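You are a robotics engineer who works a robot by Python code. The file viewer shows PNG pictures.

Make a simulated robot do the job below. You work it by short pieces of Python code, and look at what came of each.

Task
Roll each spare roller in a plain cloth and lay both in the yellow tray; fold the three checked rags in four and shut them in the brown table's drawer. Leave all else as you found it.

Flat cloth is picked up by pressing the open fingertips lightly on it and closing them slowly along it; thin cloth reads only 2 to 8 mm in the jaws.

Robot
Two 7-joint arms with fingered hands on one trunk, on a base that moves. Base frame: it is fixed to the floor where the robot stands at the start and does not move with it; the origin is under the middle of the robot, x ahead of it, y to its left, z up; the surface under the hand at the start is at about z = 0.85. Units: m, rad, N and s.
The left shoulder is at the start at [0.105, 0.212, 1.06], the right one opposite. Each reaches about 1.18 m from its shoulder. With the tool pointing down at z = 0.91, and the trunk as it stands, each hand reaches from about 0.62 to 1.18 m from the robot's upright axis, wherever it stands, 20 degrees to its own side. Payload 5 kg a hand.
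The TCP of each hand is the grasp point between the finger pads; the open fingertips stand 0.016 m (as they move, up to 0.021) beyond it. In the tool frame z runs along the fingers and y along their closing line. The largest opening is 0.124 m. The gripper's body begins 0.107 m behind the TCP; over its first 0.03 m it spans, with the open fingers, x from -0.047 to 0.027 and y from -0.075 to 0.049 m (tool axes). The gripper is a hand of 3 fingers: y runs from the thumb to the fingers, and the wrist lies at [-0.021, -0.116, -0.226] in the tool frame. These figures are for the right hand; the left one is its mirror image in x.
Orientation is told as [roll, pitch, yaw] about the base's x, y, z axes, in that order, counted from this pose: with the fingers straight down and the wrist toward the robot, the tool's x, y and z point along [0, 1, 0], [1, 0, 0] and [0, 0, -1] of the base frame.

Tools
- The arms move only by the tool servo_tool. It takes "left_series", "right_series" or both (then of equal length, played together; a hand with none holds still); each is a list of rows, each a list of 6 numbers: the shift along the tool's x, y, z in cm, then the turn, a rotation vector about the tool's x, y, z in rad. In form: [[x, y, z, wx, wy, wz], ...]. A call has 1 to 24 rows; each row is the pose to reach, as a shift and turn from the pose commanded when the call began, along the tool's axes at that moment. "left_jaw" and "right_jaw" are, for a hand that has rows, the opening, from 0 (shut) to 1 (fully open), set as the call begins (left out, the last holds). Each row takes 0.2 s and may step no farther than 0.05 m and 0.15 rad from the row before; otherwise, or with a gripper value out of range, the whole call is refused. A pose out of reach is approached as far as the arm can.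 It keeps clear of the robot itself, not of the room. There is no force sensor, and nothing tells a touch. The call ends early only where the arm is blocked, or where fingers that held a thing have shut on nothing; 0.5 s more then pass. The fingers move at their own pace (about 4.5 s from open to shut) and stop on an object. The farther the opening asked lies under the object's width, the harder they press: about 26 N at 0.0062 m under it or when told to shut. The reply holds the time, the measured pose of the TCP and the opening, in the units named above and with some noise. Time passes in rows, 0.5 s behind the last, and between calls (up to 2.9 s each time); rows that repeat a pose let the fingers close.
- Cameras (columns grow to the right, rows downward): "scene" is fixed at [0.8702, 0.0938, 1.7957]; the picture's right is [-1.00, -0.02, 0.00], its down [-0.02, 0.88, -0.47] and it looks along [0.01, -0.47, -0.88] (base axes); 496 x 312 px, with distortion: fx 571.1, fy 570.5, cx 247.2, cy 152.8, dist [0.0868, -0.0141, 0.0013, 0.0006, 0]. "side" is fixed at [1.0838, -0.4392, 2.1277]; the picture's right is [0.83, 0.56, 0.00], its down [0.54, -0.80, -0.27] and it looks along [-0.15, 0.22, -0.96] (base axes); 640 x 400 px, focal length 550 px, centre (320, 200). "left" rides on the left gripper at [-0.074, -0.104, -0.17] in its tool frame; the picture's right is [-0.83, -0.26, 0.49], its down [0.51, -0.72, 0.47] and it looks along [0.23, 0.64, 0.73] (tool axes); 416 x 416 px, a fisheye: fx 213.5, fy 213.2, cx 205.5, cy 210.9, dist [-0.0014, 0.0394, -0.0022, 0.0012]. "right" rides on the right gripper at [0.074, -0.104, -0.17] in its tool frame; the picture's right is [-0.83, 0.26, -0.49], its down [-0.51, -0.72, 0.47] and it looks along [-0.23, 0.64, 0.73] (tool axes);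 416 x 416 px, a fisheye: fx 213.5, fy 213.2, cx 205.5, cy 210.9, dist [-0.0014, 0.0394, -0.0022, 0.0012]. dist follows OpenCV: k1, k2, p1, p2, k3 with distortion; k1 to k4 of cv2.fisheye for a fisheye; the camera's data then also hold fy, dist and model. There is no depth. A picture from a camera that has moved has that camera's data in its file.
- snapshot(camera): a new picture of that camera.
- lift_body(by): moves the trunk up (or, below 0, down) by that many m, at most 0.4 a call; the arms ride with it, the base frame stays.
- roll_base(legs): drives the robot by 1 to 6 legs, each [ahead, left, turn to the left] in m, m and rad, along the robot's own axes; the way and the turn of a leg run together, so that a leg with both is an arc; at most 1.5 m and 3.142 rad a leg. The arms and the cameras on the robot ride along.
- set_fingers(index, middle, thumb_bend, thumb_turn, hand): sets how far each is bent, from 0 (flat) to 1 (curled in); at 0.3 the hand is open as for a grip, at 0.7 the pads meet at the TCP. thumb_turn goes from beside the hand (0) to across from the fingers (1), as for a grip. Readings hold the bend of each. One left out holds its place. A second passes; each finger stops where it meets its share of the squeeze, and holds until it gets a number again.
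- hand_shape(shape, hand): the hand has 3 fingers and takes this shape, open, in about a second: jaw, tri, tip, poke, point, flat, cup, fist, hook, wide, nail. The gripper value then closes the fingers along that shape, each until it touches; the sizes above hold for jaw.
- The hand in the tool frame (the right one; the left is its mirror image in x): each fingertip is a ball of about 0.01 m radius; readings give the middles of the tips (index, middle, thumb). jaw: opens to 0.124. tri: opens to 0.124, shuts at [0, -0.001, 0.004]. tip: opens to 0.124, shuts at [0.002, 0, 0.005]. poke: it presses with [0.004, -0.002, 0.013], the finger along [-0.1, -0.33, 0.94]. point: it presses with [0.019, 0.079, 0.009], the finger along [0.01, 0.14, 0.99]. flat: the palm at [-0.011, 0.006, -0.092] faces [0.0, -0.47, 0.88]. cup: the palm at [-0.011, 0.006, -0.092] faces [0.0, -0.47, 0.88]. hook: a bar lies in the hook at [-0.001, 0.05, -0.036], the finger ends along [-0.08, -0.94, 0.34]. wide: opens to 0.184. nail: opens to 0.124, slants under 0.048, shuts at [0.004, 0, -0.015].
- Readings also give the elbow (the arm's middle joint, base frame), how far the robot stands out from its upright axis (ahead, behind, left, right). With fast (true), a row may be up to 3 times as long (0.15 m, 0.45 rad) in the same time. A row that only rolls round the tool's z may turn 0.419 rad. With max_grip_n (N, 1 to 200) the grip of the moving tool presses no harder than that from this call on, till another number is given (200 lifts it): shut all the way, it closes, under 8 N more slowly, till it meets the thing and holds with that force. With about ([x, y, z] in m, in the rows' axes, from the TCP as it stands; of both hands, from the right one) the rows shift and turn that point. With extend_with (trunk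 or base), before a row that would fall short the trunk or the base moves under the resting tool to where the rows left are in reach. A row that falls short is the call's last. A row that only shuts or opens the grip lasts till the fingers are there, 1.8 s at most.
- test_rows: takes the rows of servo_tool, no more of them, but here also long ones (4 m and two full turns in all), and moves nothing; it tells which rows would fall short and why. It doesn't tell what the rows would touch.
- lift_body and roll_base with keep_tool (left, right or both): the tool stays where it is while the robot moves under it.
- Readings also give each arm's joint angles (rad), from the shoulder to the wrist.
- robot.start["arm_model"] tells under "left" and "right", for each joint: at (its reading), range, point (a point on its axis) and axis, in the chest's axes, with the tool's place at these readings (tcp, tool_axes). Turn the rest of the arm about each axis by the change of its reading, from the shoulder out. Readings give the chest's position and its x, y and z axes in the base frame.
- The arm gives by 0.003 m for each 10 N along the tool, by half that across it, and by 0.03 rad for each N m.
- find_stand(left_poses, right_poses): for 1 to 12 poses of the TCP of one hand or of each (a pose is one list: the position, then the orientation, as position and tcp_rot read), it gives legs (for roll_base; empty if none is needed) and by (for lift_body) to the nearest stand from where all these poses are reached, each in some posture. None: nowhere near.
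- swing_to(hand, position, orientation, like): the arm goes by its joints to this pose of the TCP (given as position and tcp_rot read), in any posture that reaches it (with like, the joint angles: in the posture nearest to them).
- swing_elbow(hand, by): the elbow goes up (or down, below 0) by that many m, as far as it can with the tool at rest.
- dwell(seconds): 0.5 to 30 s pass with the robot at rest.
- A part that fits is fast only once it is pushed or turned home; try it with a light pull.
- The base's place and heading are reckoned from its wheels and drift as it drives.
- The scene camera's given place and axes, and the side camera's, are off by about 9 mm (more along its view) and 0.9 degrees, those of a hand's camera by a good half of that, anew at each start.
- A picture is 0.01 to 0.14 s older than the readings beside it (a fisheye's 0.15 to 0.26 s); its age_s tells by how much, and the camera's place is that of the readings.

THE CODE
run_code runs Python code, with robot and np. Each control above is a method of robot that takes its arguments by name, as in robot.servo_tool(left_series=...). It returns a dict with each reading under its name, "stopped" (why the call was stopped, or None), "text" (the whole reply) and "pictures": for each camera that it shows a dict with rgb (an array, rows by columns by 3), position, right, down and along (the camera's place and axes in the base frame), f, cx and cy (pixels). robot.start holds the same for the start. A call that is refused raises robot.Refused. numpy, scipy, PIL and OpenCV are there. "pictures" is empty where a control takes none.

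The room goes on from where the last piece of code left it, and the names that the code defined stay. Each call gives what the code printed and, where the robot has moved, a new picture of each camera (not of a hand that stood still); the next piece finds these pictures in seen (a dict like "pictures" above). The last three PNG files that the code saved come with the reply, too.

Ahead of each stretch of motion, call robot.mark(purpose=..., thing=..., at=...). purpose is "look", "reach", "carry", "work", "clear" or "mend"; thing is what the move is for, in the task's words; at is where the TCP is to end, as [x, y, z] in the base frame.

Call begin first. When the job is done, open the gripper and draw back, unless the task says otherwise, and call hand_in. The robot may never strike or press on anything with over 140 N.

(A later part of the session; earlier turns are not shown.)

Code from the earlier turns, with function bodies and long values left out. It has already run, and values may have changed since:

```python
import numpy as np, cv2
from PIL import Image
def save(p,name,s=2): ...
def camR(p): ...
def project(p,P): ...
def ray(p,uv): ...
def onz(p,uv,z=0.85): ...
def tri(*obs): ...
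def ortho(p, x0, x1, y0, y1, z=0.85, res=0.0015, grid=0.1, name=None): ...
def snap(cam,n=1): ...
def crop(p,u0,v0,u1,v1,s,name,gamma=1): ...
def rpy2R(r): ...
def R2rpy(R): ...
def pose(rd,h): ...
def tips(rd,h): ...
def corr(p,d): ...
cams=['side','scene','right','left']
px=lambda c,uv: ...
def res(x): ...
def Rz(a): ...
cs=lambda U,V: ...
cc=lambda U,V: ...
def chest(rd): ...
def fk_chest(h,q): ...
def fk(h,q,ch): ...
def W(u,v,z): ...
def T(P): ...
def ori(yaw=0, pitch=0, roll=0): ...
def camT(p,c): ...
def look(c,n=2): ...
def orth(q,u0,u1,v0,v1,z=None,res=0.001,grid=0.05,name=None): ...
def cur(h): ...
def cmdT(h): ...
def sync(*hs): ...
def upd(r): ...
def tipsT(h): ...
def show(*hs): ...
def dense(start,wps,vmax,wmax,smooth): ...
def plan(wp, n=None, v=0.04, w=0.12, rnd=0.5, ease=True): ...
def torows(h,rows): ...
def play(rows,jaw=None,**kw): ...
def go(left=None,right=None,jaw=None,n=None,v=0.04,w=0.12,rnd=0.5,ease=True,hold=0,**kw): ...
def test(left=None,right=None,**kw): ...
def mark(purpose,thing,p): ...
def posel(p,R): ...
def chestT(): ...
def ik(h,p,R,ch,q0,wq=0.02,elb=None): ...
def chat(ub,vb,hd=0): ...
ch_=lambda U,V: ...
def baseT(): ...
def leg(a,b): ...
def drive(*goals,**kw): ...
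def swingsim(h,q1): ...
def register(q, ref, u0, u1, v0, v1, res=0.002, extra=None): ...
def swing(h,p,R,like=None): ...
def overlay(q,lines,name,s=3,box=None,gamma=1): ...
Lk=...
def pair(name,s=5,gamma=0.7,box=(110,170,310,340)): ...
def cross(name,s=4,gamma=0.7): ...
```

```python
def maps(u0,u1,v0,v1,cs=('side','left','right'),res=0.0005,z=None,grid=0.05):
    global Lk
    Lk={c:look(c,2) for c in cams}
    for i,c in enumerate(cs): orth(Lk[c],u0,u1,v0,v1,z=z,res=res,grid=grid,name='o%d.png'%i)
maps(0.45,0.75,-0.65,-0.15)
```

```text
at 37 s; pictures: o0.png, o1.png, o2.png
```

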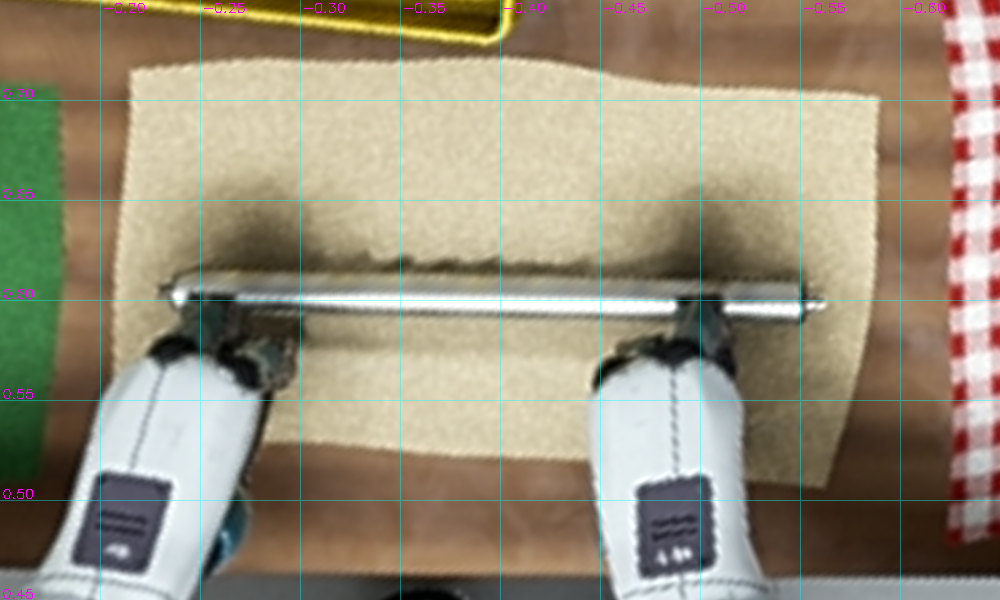

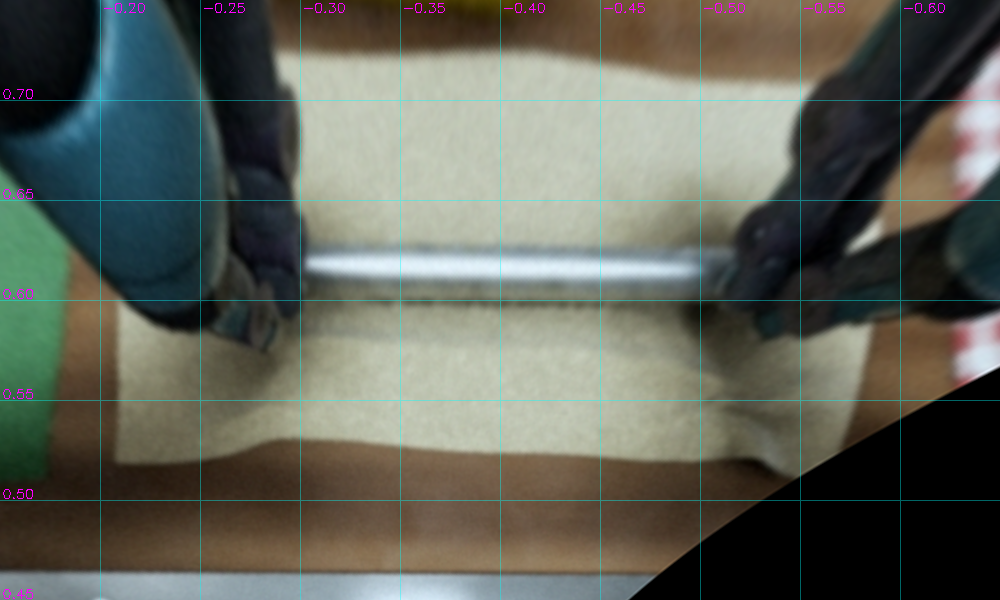

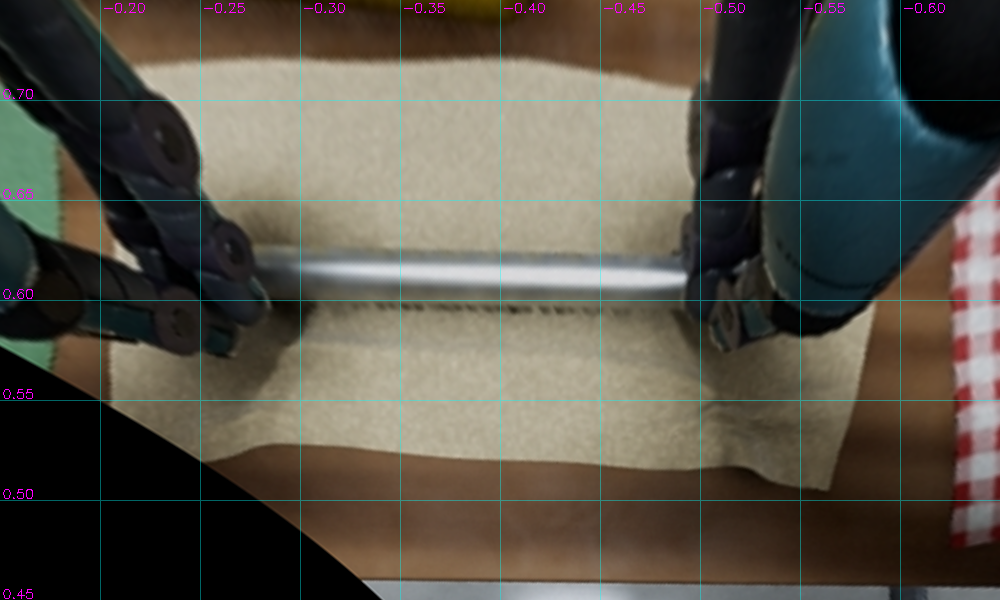

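```python
mark('mend','plain beige cloth',[0.571,-0.495,0.865])
go(left=[([0.557,-0.298,0.884],ori(-8,4)),([0.558,-0.298,0.869],None)],right=[([0.549,-0.495,0.884],ori(8,4)),([0.549,-0.495,0.8675],None)],n=5,jaw=0.013); show()
go(left=[([0.579,-0.301,0.869],ori(-8,2))],right=[([0.570,-0.492,0.8675],ori(8,2))],n=7,ease=False,hold=1,jaw=0.055); show()
cross('c2.png'); maps(0.45,0.75,-0.65,-0.15,cs=('side','right'))
```

```text
left T [ 0.5577 -0.2979  0.8705] rpy [-0.2 -4.  -7.9] err mm [-0.3  0.1  1.5] rot [-0.003  0.     0.002] w 0.0158 bend [0.67, 0.66, 0.65, 1.0] 
   q [0.951, 0.513, -1.107, 2.183, 0.164, -1.588, 1.079] elbow [0.307 0.15  0.966] tips [[-0.0073, 0.0146, 0.0039], [0.0148, 0.0161, 0.0043], [0.0006, -0.0173, 0.0028]]
right T [ 0.5476 -0.4947  0.8691] rpy [-0.4 -3.7  7.9] err mm [-1.4  0.3  1.6] rot [-0.008  0.004 -0.002] w 0.0139 bend [0.66, 0.66, 0.65, 1.0] 
   q [0.998, 1.161, -1.143, 2.304, 0.396, -1.112, 1.133] elbow [ 0.193 -0.907  1.146] tips [[0.0091, 0.016, 0.005], [-0.016, 0.0161, 0.0055], [-0.0002, -0.017, 0.0029]]
left T [ 0.5792 -0.2994  0.8731] rpy [ 0.3 -3.3 -8.1] err mm [0.2 1.6 4.1] rot [ 0.002 -0.024 -0.002] w 0.0562 bend [0.52, 0.52, 0.51, 1.0] 
   q [0.988, 0.499, -1.098, 2.135, 0.206, -1.578, 1.059] elbow [0.321 0.144 0.973] tips [[-0.0075, 0.0369, 0.0042], [0.0149, 0.0369, 0.0054], [0.0004, -0.0388, 0.0029]]
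right T [ 0.5688 -0.4912  0.8713] rpy [-0.4 -2.5  7.9] err mm [-1.2  0.8  3.8] rot [-0.006 -0.01  -0.003] w 0.0562 bend [0.52, 0.52, 0.52, 1.0] 
   q [1.033, 1.124, -1.133, 2.255, 0.457, -1.127, 1.087] elbow [ 0.209 -0.898  1.139] tips [[0.0088, 0.0371, 0.0051], [-0.016, 0.0366, 0.0042], [0.0002, -0.0391, 0.0035]]
at 40 s; pictures: scene, right, left, side, c2.png, o0.png, o1.png
```

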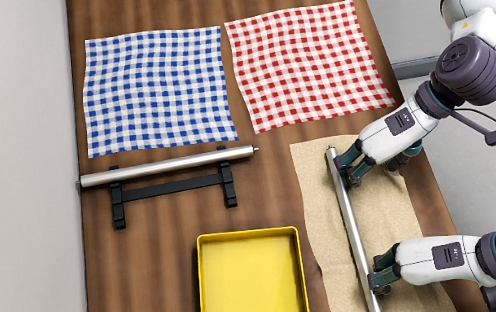

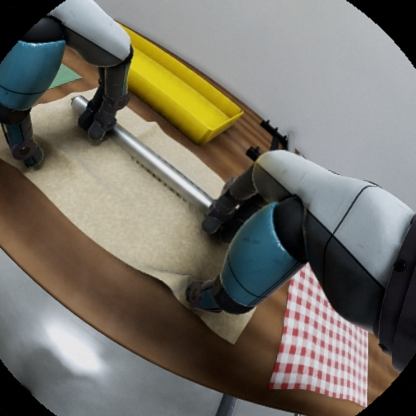

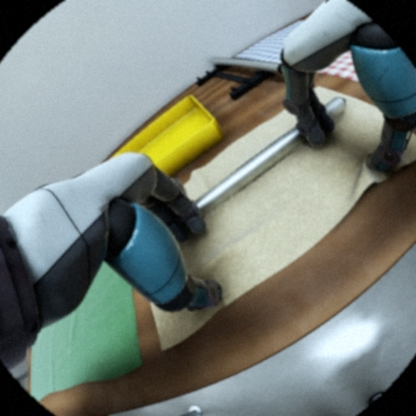

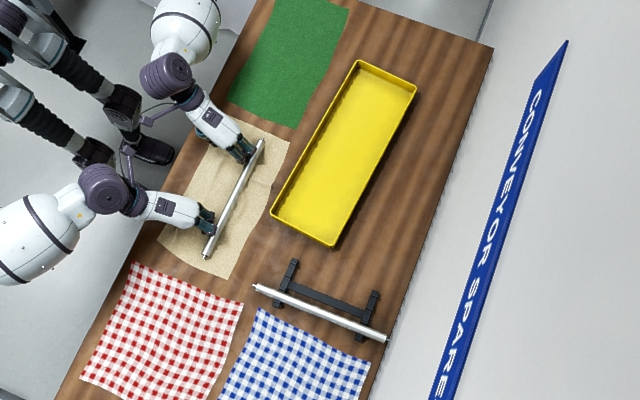

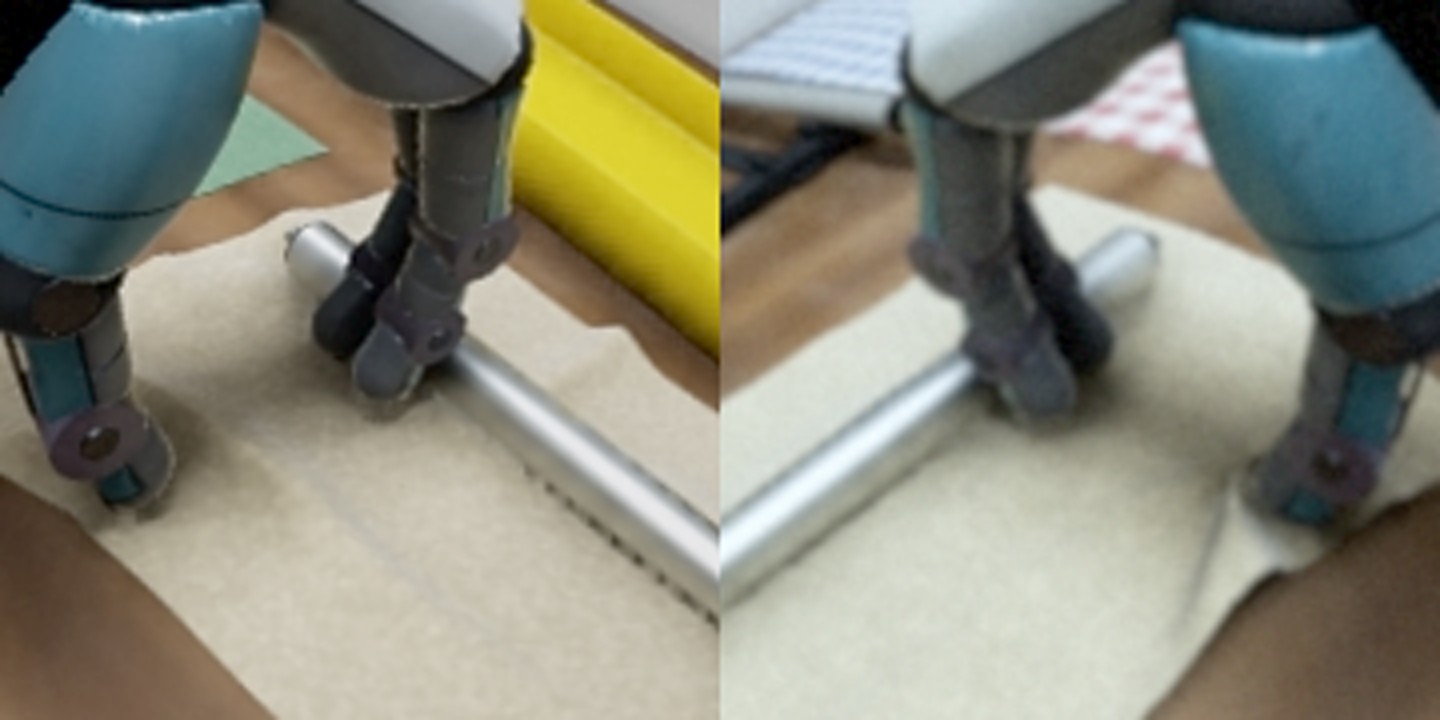

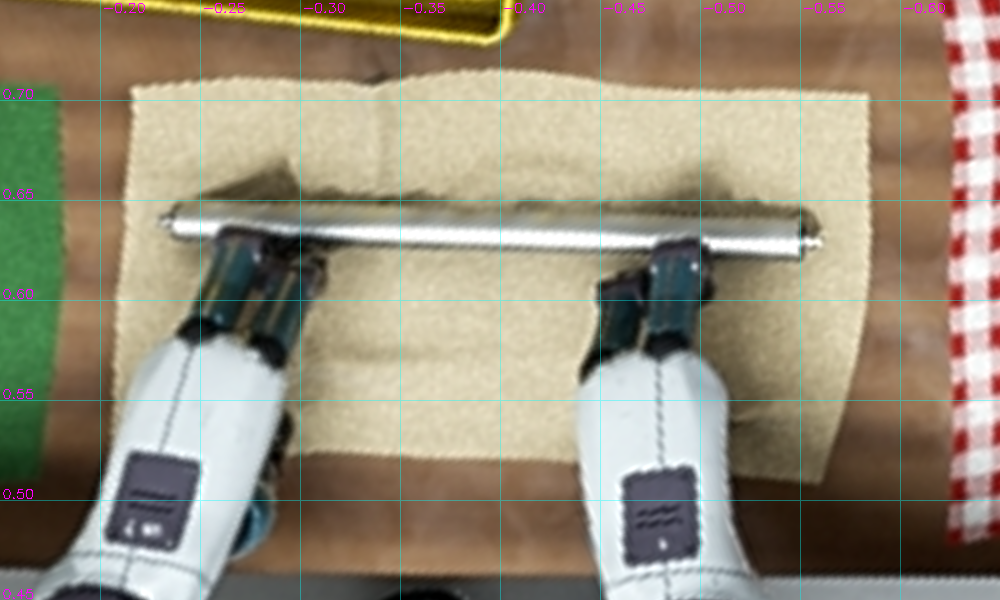

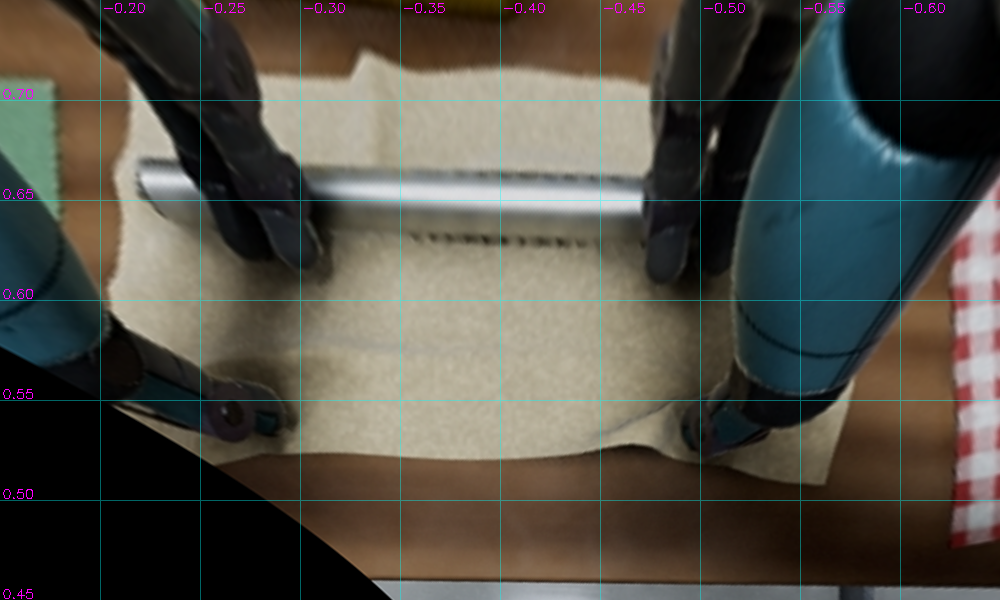

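```python
go(left=[([0.5755,-0.300,0.869],ori(-8,1.5)),([0.5745,-0.300,0.8665],ori(-8,-0.3))],right=[([0.566,-0.4925,0.8675],ori(8,1.5)),([0.565,-0.4925,0.865],ori(8,-0.3))],n=3,ease=False,jaw=0.049); show()
pair('c1.png',s=4); cross('c2.png')
```

```text
left T [ 0.5734 -0.299   0.87  ] rpy [-0.1 -0.1 -8. ] err mm [-1.1  1.   3.5] rot [-0.003 -0.007 -0.   ] w 0.0436 bend [0.55, 0.54, 0.57, 1.0] 
   q [0.99, 0.492, -1.084, 2.124, 0.262, -1.602, 1.051] elbow [0.322 0.141 0.973] tips [[-0.0083, 0.0325, 0.0048], [0.0158, 0.0354, 0.0054], [-0.0007, -0.0354, 0.004]]
right T [ 0.5635 -0.4913  0.8677] rpy [-0.1  0.1  7.9] err mm [-1.5  1.2  2.7] rot [-0.002 -0.003 -0.001] w 0.0455 bend [0.55, 0.55, 0.57, 1.0] 
   q [1.044, 1.119, -1.136, 2.244, 0.515, -1.145, 1.065] elbow [ 0.212 -0.897  1.139] tips [[0.0091, 0.0343, 0.0057], [-0.0167, 0.0346, 0.0053], [0.0003, -0.0336, 0.0026]]
at 42 s; pictures: scene, right, left, side, c1.png, c2.png
```

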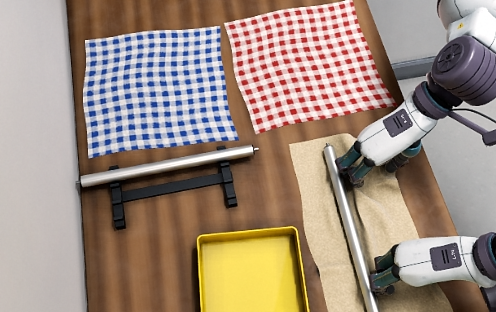

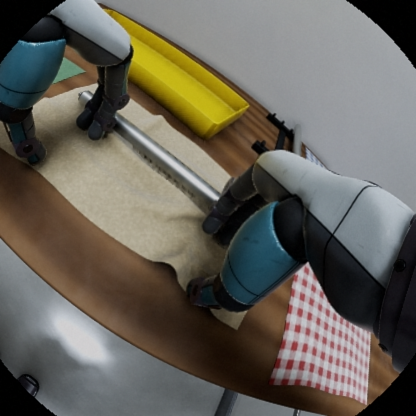

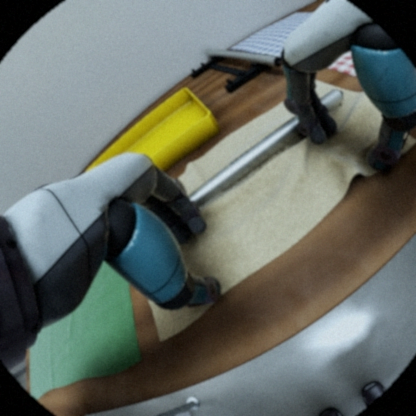

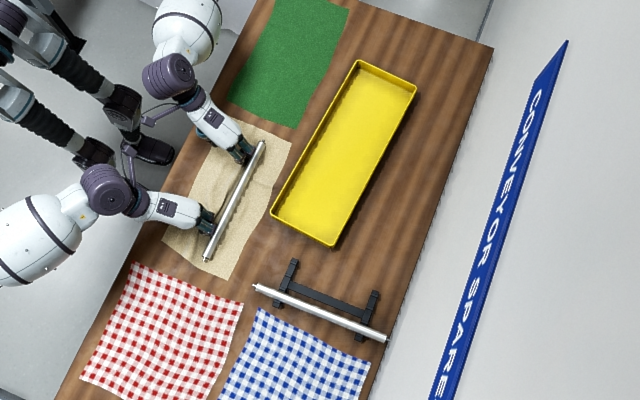

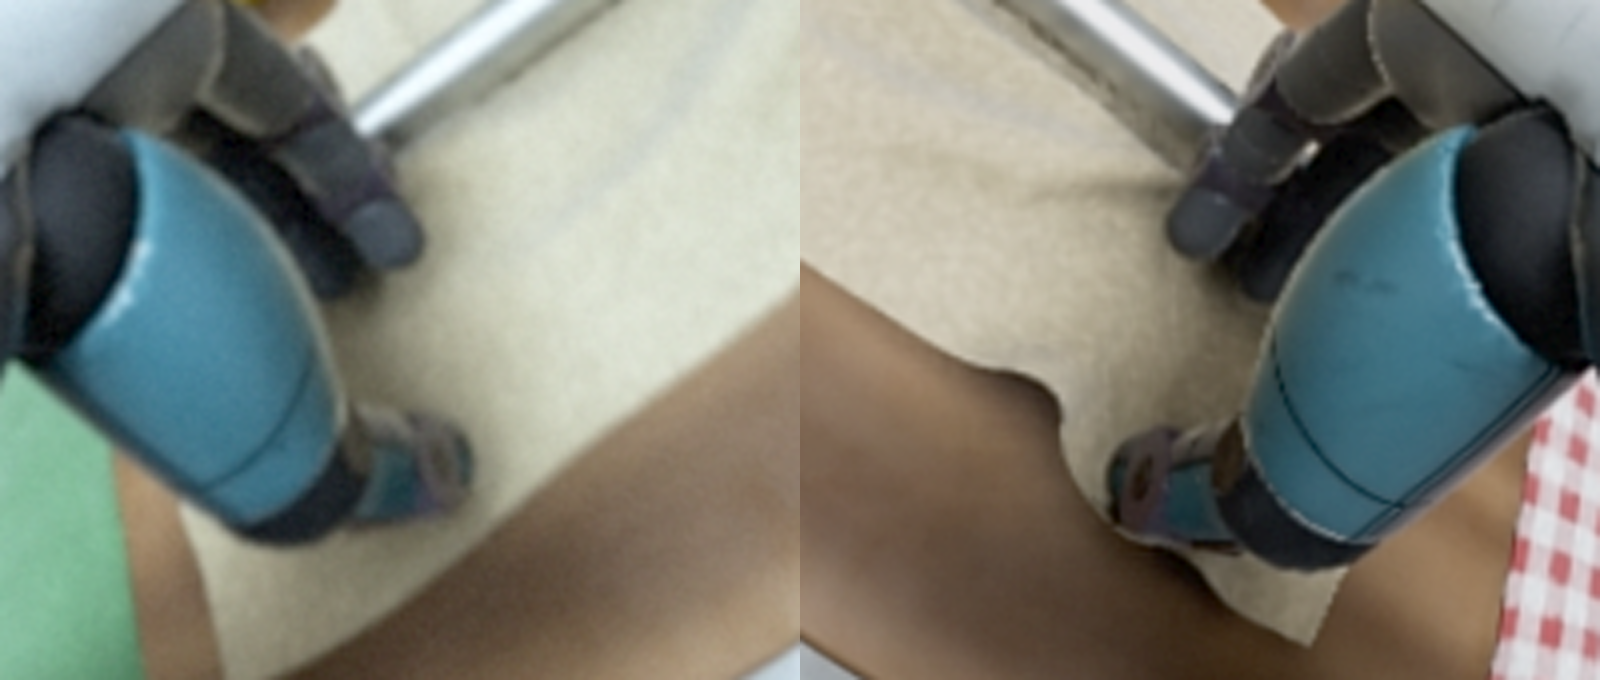

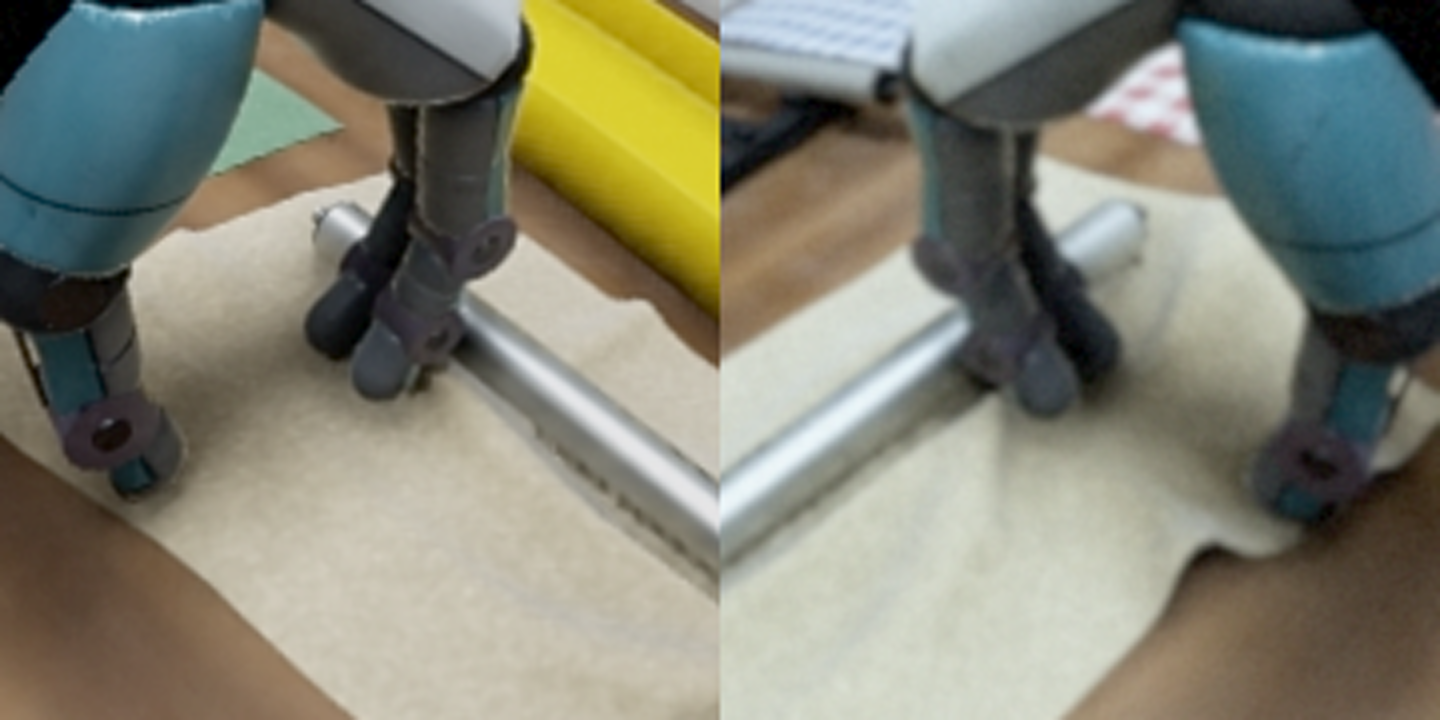

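```python
mark('work','plain beige cloth',[0.565,-0.4925,0.865])
go(left=[([0.5745,-0.300,0.866],ori(-8,0.4))],right=[([0.565,-0.4925,0.8642],ori(8,0.3))],n=1,hold=3,jaw=0.022); show()
pair('c1.png',s=4); cross('c2.png')
```

```text
left T [ 0.5746 -0.2987  0.8677] rpy [-0.2 -0.4 -7.9] err mm [0.1 1.3 1.7] rot [-0.003  0.     0.002] w 0.0139 bend [0.7, 0.68, 0.67, 1.0] 
   q [0.986, 0.494, -1.086, 2.124, 0.255, -1.595, 1.052] elbow [0.321 0.142 0.972] tips [[-0.0082, 0.0119, 0.003], [0.0154, 0.0162, 0.0026], [-0.0011, -0.0074, 0.0016]]
right T [ 0.5647 -0.4921  0.8661] rpy [ 0.  -0.1  7.9] err mm [-0.3  0.4  1.9] rot [-0.001  0.004 -0.001] w 0.0139 bend [0.7, 0.68, 0.67, 1.0] 
   q [1.04, 1.121, -1.134, 2.244, 0.508, -1.14, 1.068] elbow [ 0.211 -0.898  1.139] tips [[0.0084, 0.0131, 0.0033], [-0.0163, 0.0142, 0.0023], [-0.0001, -0.0053, -0.0001]]
at 44 s; pictures: scene, right, left, side, c1.png, c2.png
```

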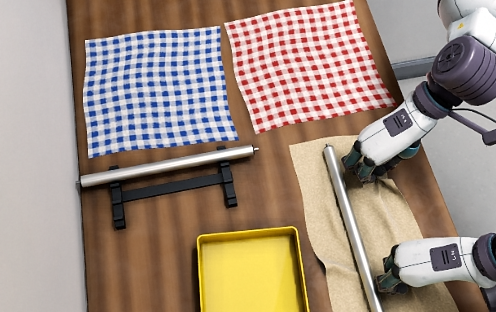

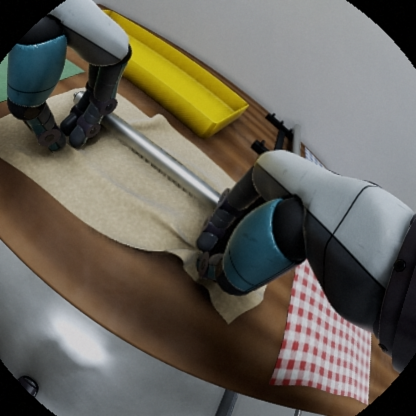

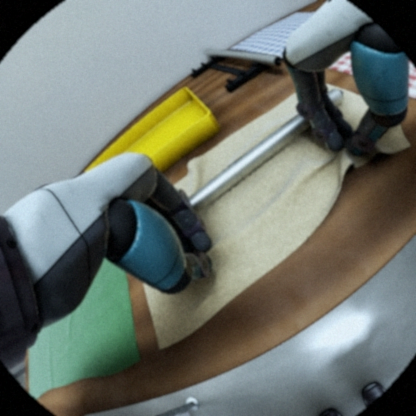

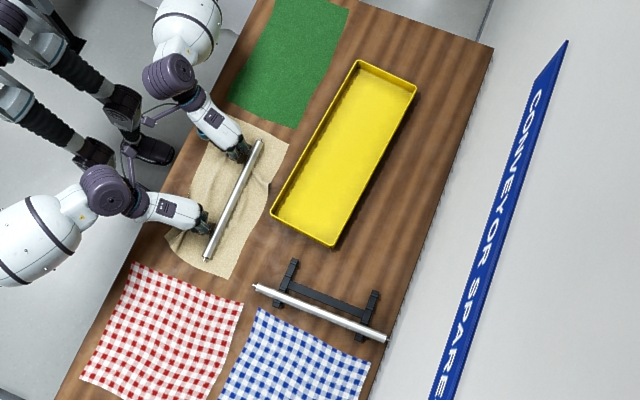

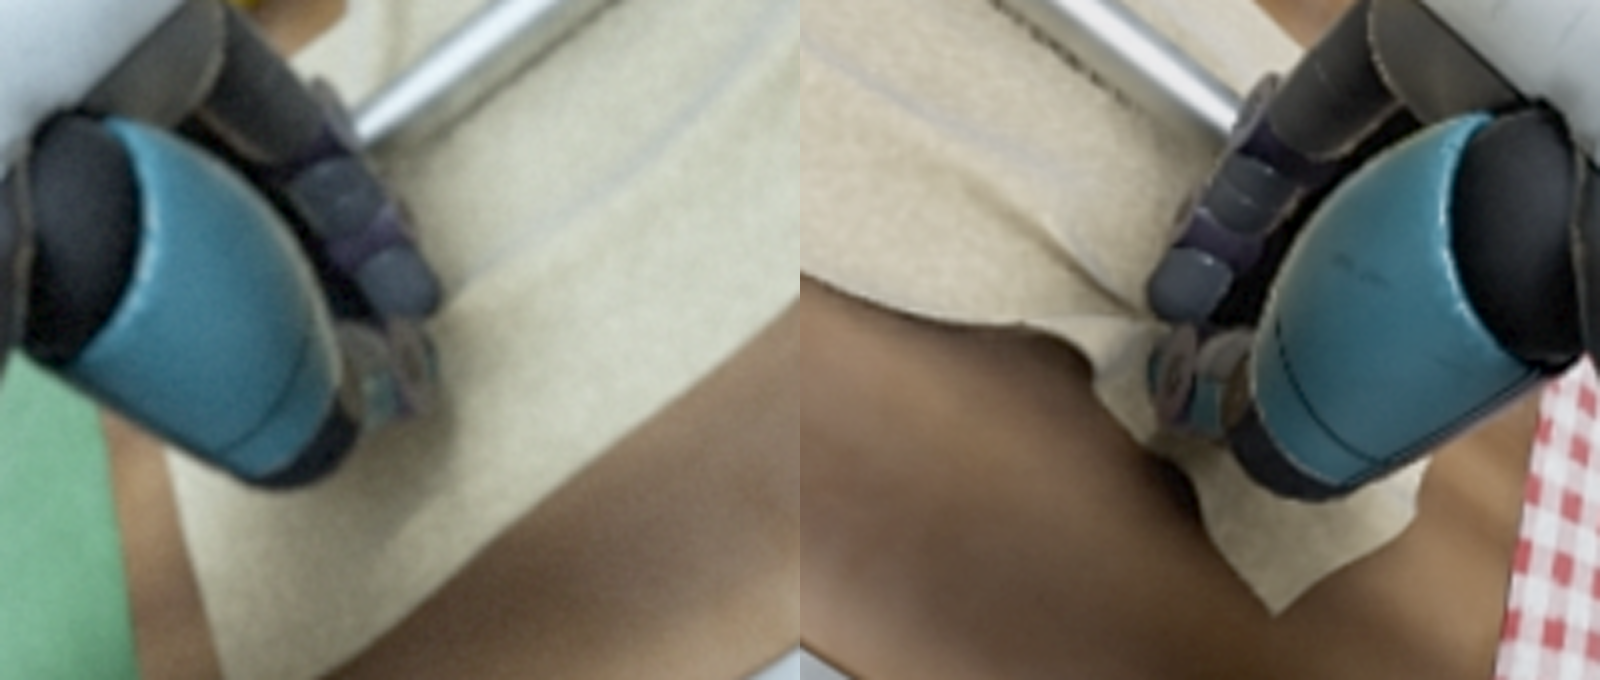

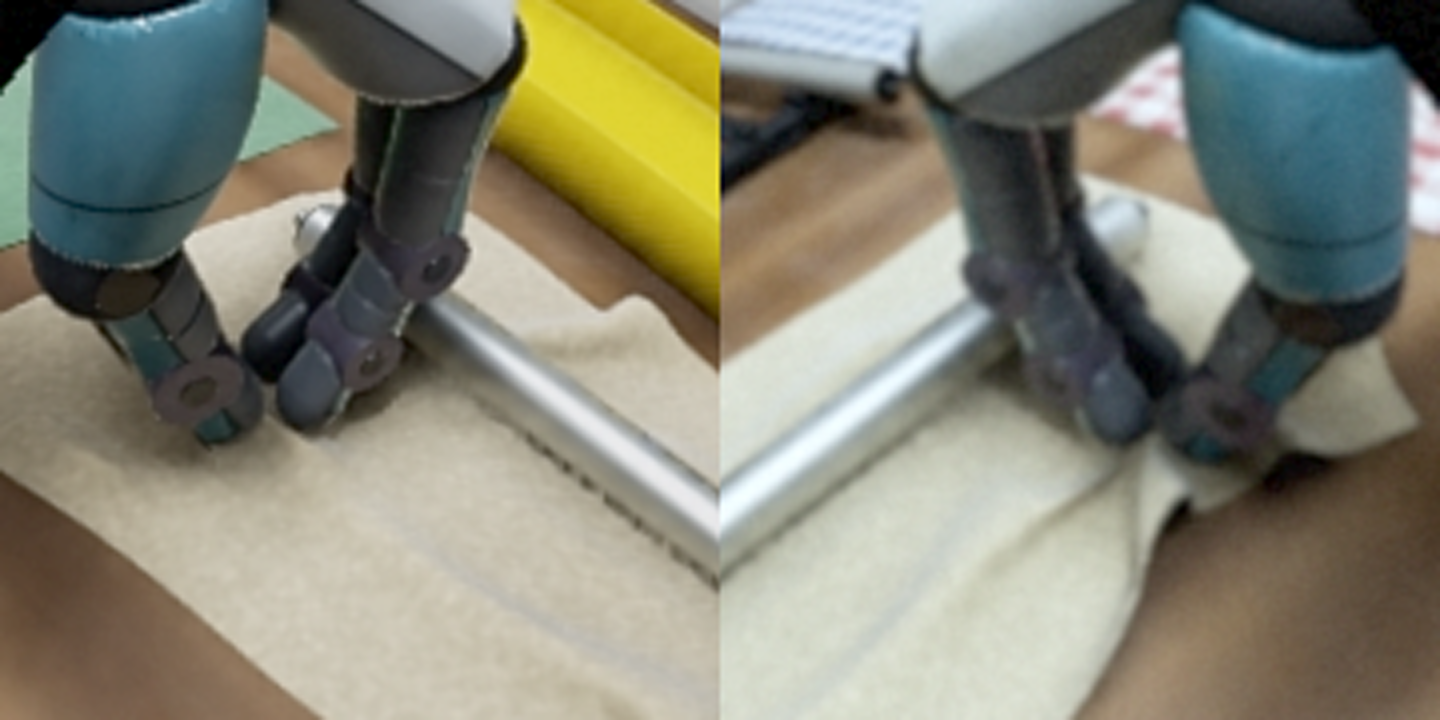

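```python
mark('mend','plain beige cloth',[0.562,-0.30,0.868])
go(left=[([0.572,-0.300,0.877],ori(-8,1)),([0.560,-0.299,0.879],ori(-8,1.2))],right=[([0.566,-0.4925,0.8637],ori(8,0.3)),([0.567,-0.4925,0.8637],None)],n=4,hold=3,jaw={'left':0.055,'right':0.0}); show()
cross('c2.png'); maps(0.45,0.75,-0.65,-0.15,cs=('side','left'))
```

```text
left T [ 0.5602 -0.298   0.8794] rpy [-0.2 -1.4 -7.9] err mm [0.2 1.  0.4] rot [-0.005 -0.003  0.002] w 0.0522 bend [0.52, 0.52, 0.54, 1.0] 
   q [0.977, 0.501, -1.086, 2.175, 0.234, -1.625, 1.065] elbow [0.317 0.145 0.971] tips [[-0.007, 0.0371, 0.0047], [0.0164, 0.0368, 0.0054], [0.0003, -0.0379, 0.0041]]
right T [ 0.5663 -0.491   0.866 ] rpy [ 0.1 -0.1  7.9] err mm [-0.7  1.5  2.3] rot [ 0.001  0.004 -0.001] w 0.0061 bend [0.71, 0.71, 0.71, 1.0] 
   q [1.042, 1.117, -1.134, 2.241, 0.511, -1.138, 1.065] elbow [ 0.212 -0.897  1.138] tips [[0.0076, 0.0105, 0.0033], [-0.0149, 0.0087, 0.0031], [0.0009, -0.0018, 0.0004]]
at 46 s; pictures: scene, right, left, side, c2.png, o0.png, o1.png
```

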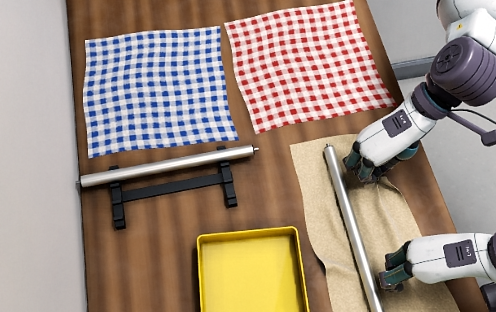

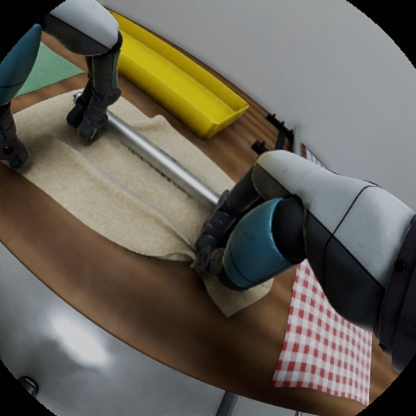

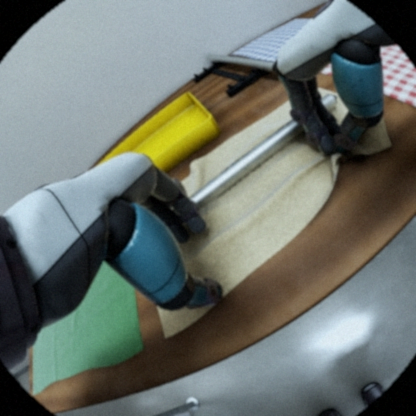

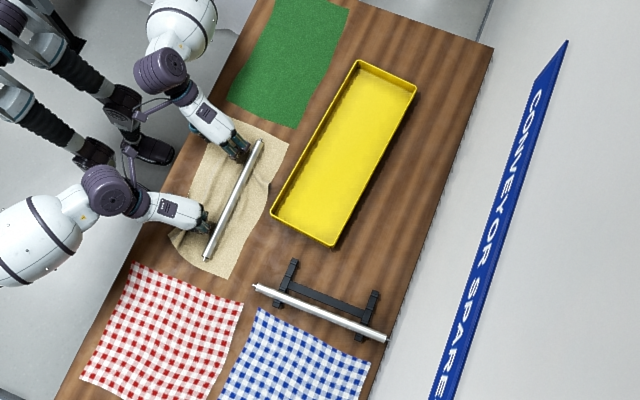

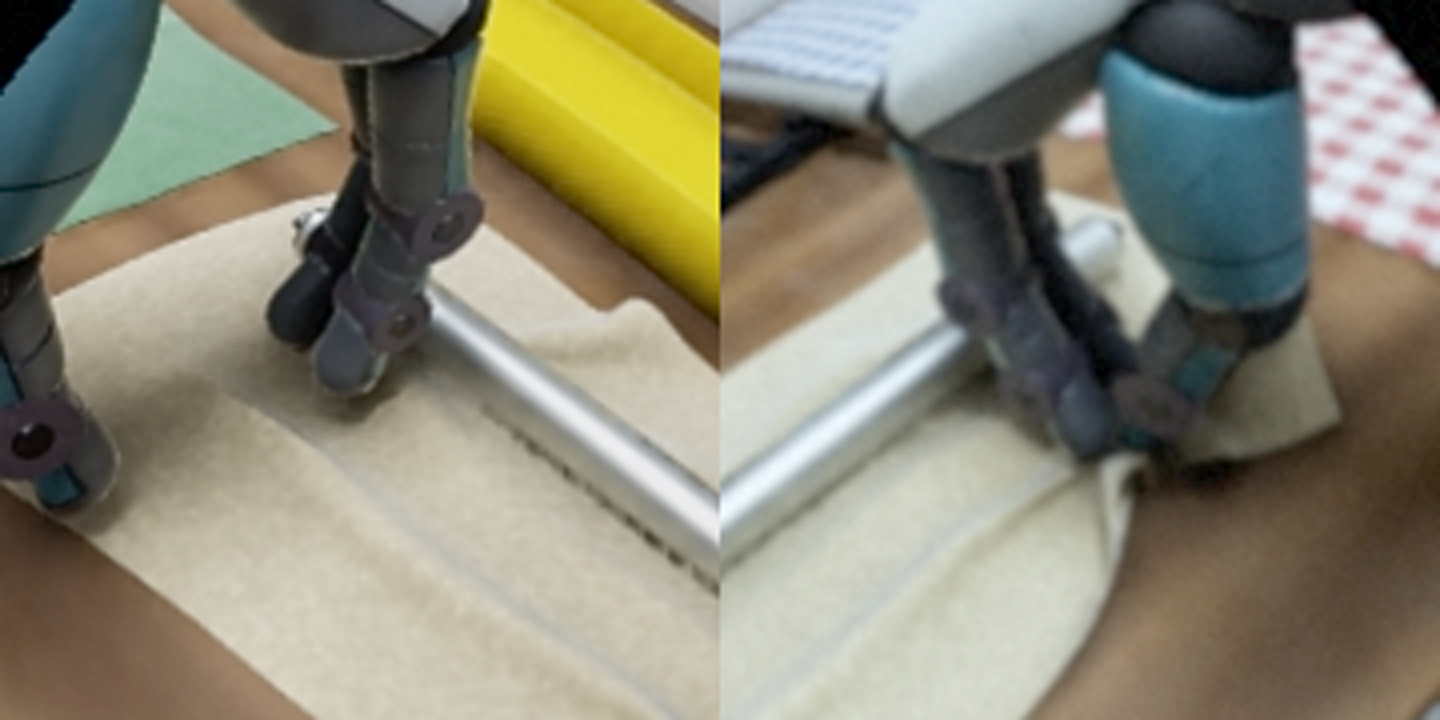

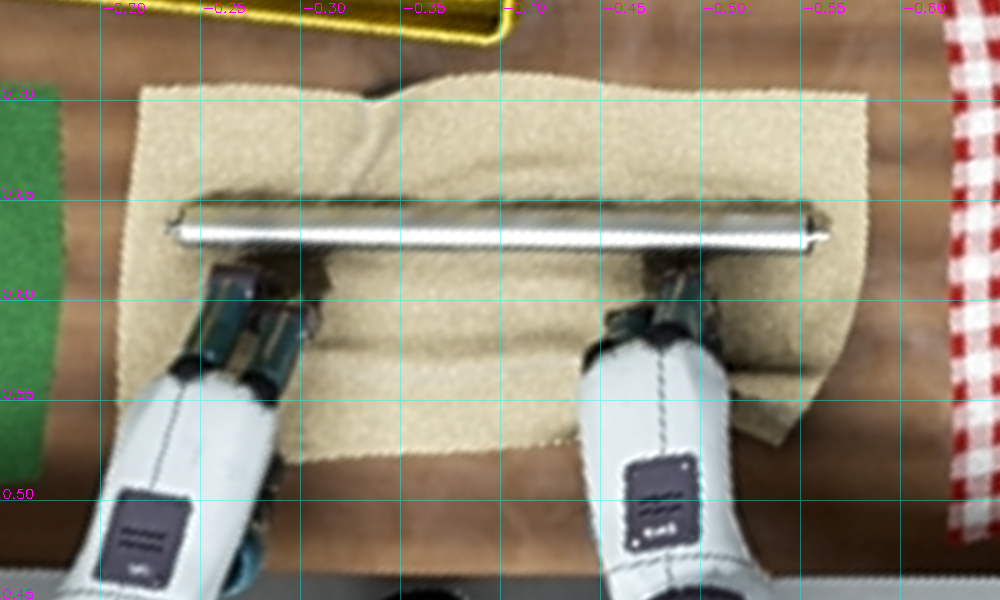

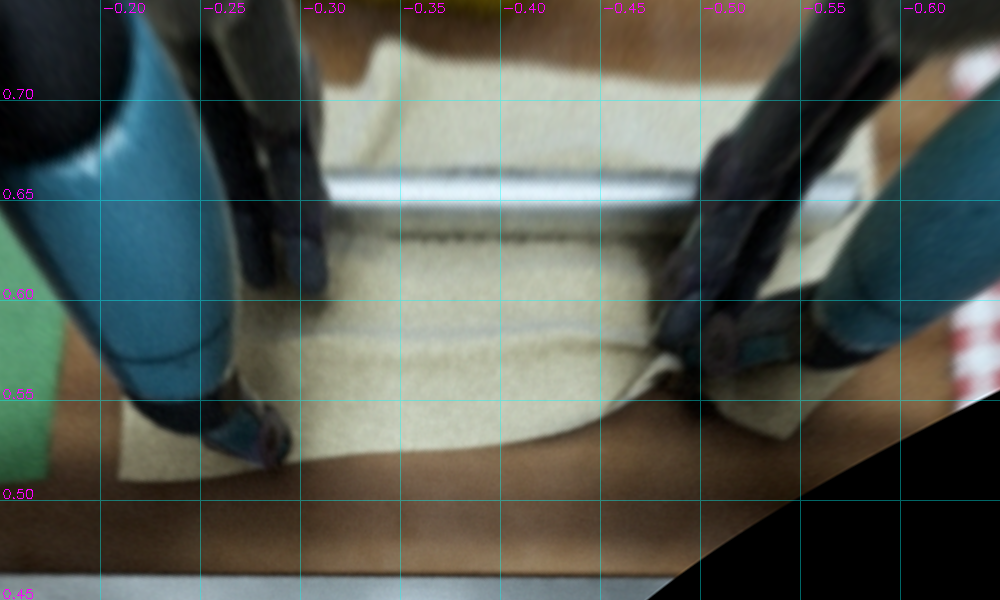

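```python
go(left=[([0.5645,-0.299,0.867],ori(-8,1.3))],n=3); show('left')
go(left=[([0.586,-0.302,0.8655],ori(-8,1.3))],n=8,ease=False,hold=3,jaw=0.0); show('left')
pair('c1.png',s=4); cross('c2.png')
```

```text
left T [ 0.5638 -0.2988  0.8697] rpy [-0.3 -1.  -8. ] err mm [-0.7  0.2  2.7] rot [-0.004  0.006 -0.   ] w 0.0542 bend [0.52, 0.52, 0.53, 1.0] 
   q [0.97, 0.499, -1.086, 2.152, 0.234, -1.606, 1.059] elbow [0.315 0.143 0.969] tips [[-0.007, 0.0371, 0.0047], [0.0164, 0.0368, 0.0054], [0.0004, -0.0396, 0.0042]]
left T [ 0.5835 -0.3023  0.8713] rpy [-0.1 -0.9 -8.1] err mm [-2.5 -0.3  5.8] rot [-0.001  0.007 -0.002] w 0.0 bend [0.7, 0.71, 0.7, 1.0] 
   q [1.0, 0.485, -1.086, 2.105, 0.257, -1.585, 1.045] elbow [0.327 0.138 0.975] tips [[-0.0082, 0.0022, 0.0051], [0.016, 0.0038, 0.0047], [0.0008, -0.0153, 0.0048]]
at 51 s; pictures: scene, left, side, c1.png, c2.png
```

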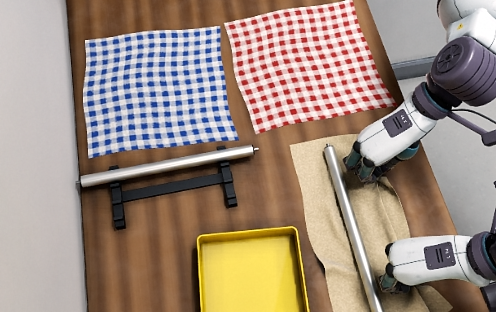

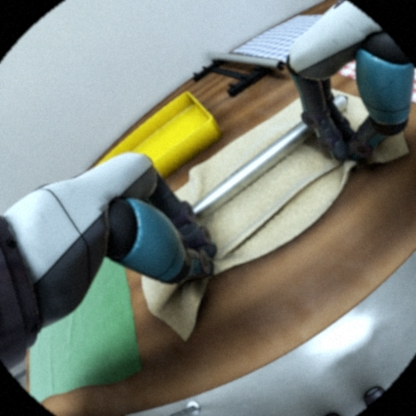

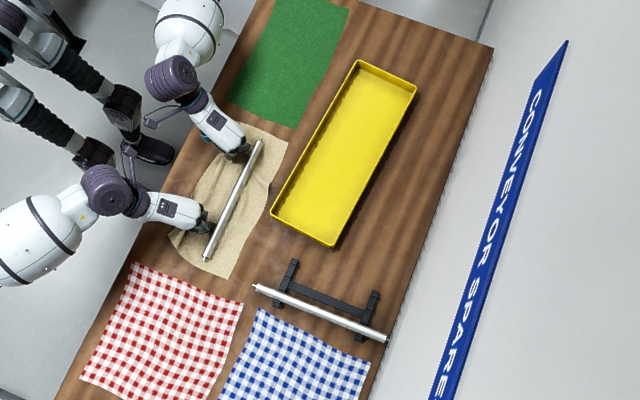

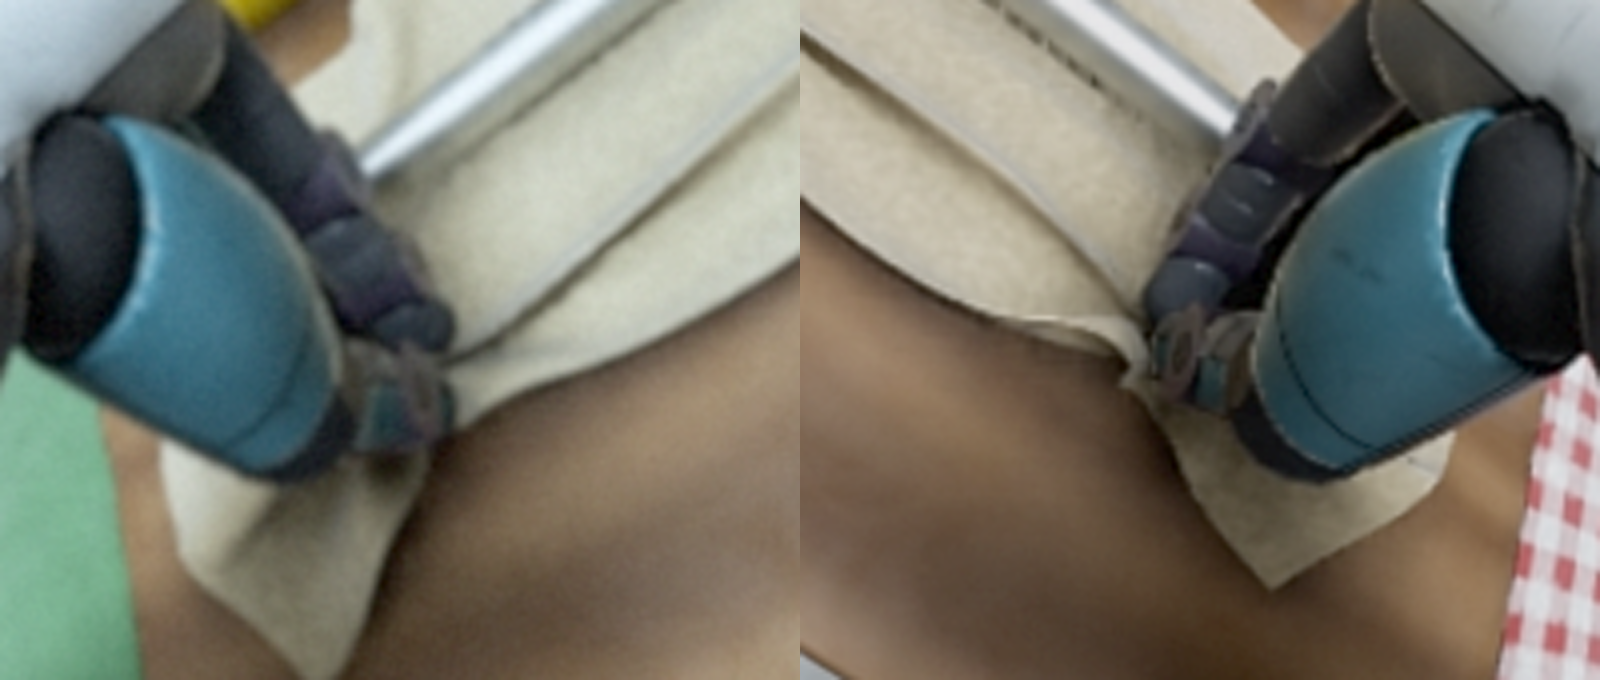

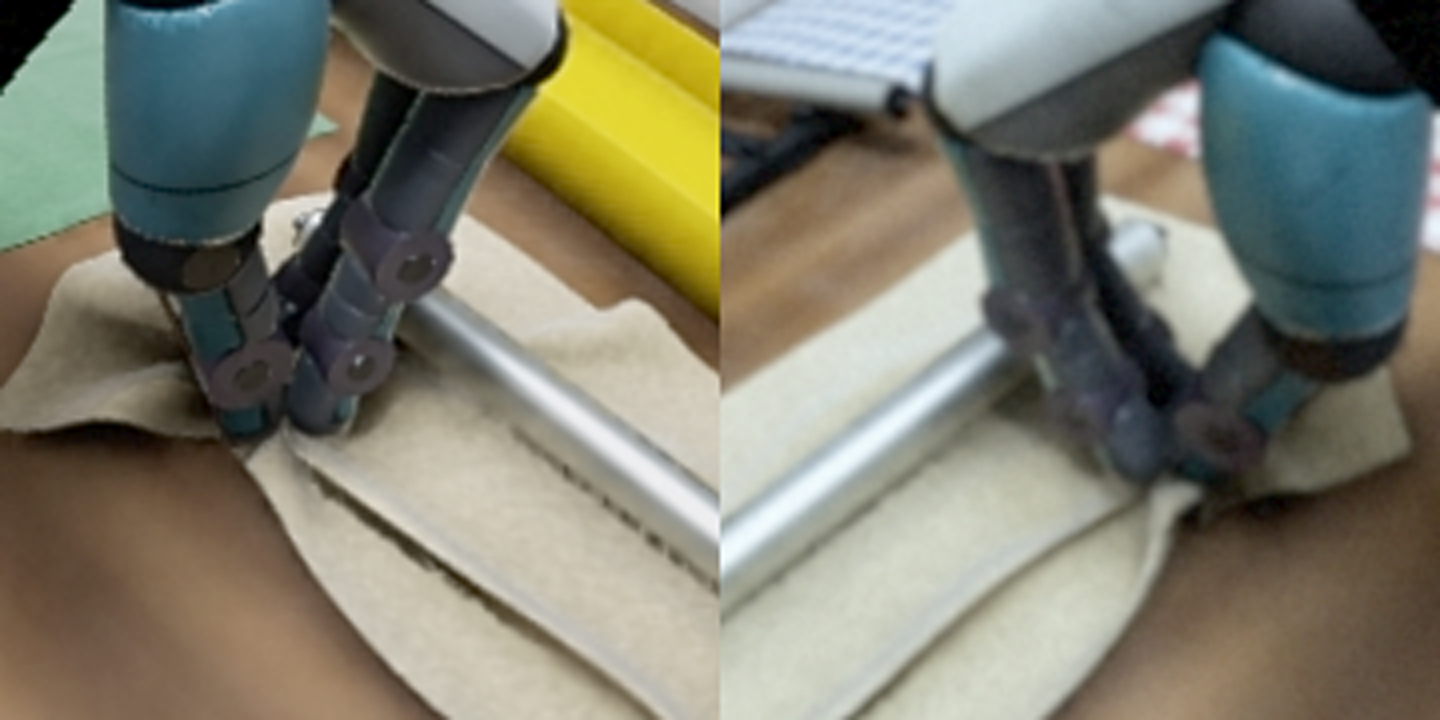

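```python
mark('work','plain beige cloth',[0.66,-0.4925,0.89])
go(left=[([0.584,-0.302,0.880],ori(-8,1)),([0.589,-0.302,0.896],ori(-8,0))],right=[([0.568,-0.4925,0.878],None),([0.582,-0.4925,0.896],ori(8,0))],n=6); show()
pair('c1.png',s=4); cross('c2.png')
```

```text
left T [ 0.5895 -0.3012  0.8959] rpy [ 0.   0.  -8.1] err mm [ 0.5  0.8 -0.1] rot [ 0.     0.    -0.002] w 0.0 bend [0.7, 0.72, 0.7, 1.0] 
   q [1.03, 0.475, -1.054, 2.117, 0.305, -1.635, 1.026] elbow [0.338 0.133 0.982] tips [[-0.0093, 0.0029, 0.0056], [0.0159, 0.0011, 0.0033], [0.0003, -0.0117, 0.0049]]
right T [ 0.5817 -0.4913  0.8969] rpy [0.  0.1 7.9] err mm [-0.3  1.2  0.9] rot [-0.     0.001 -0.002] w 0.0056 bend [0.71, 0.71, 0.72, 1.0] 
   q [1.108, 1.115, -1.124, 2.241, 0.586, -1.175, 1.037] elbow [ 0.224 -0.896  1.149] tips [[0.0076, 0.0105, 0.0033], [-0.0149, 0.0087, 0.0031], [-0.0002, -0.0025, 0.0002]]
at 54 s; pictures: scene, right, left, side, c1.png, c2.png
```

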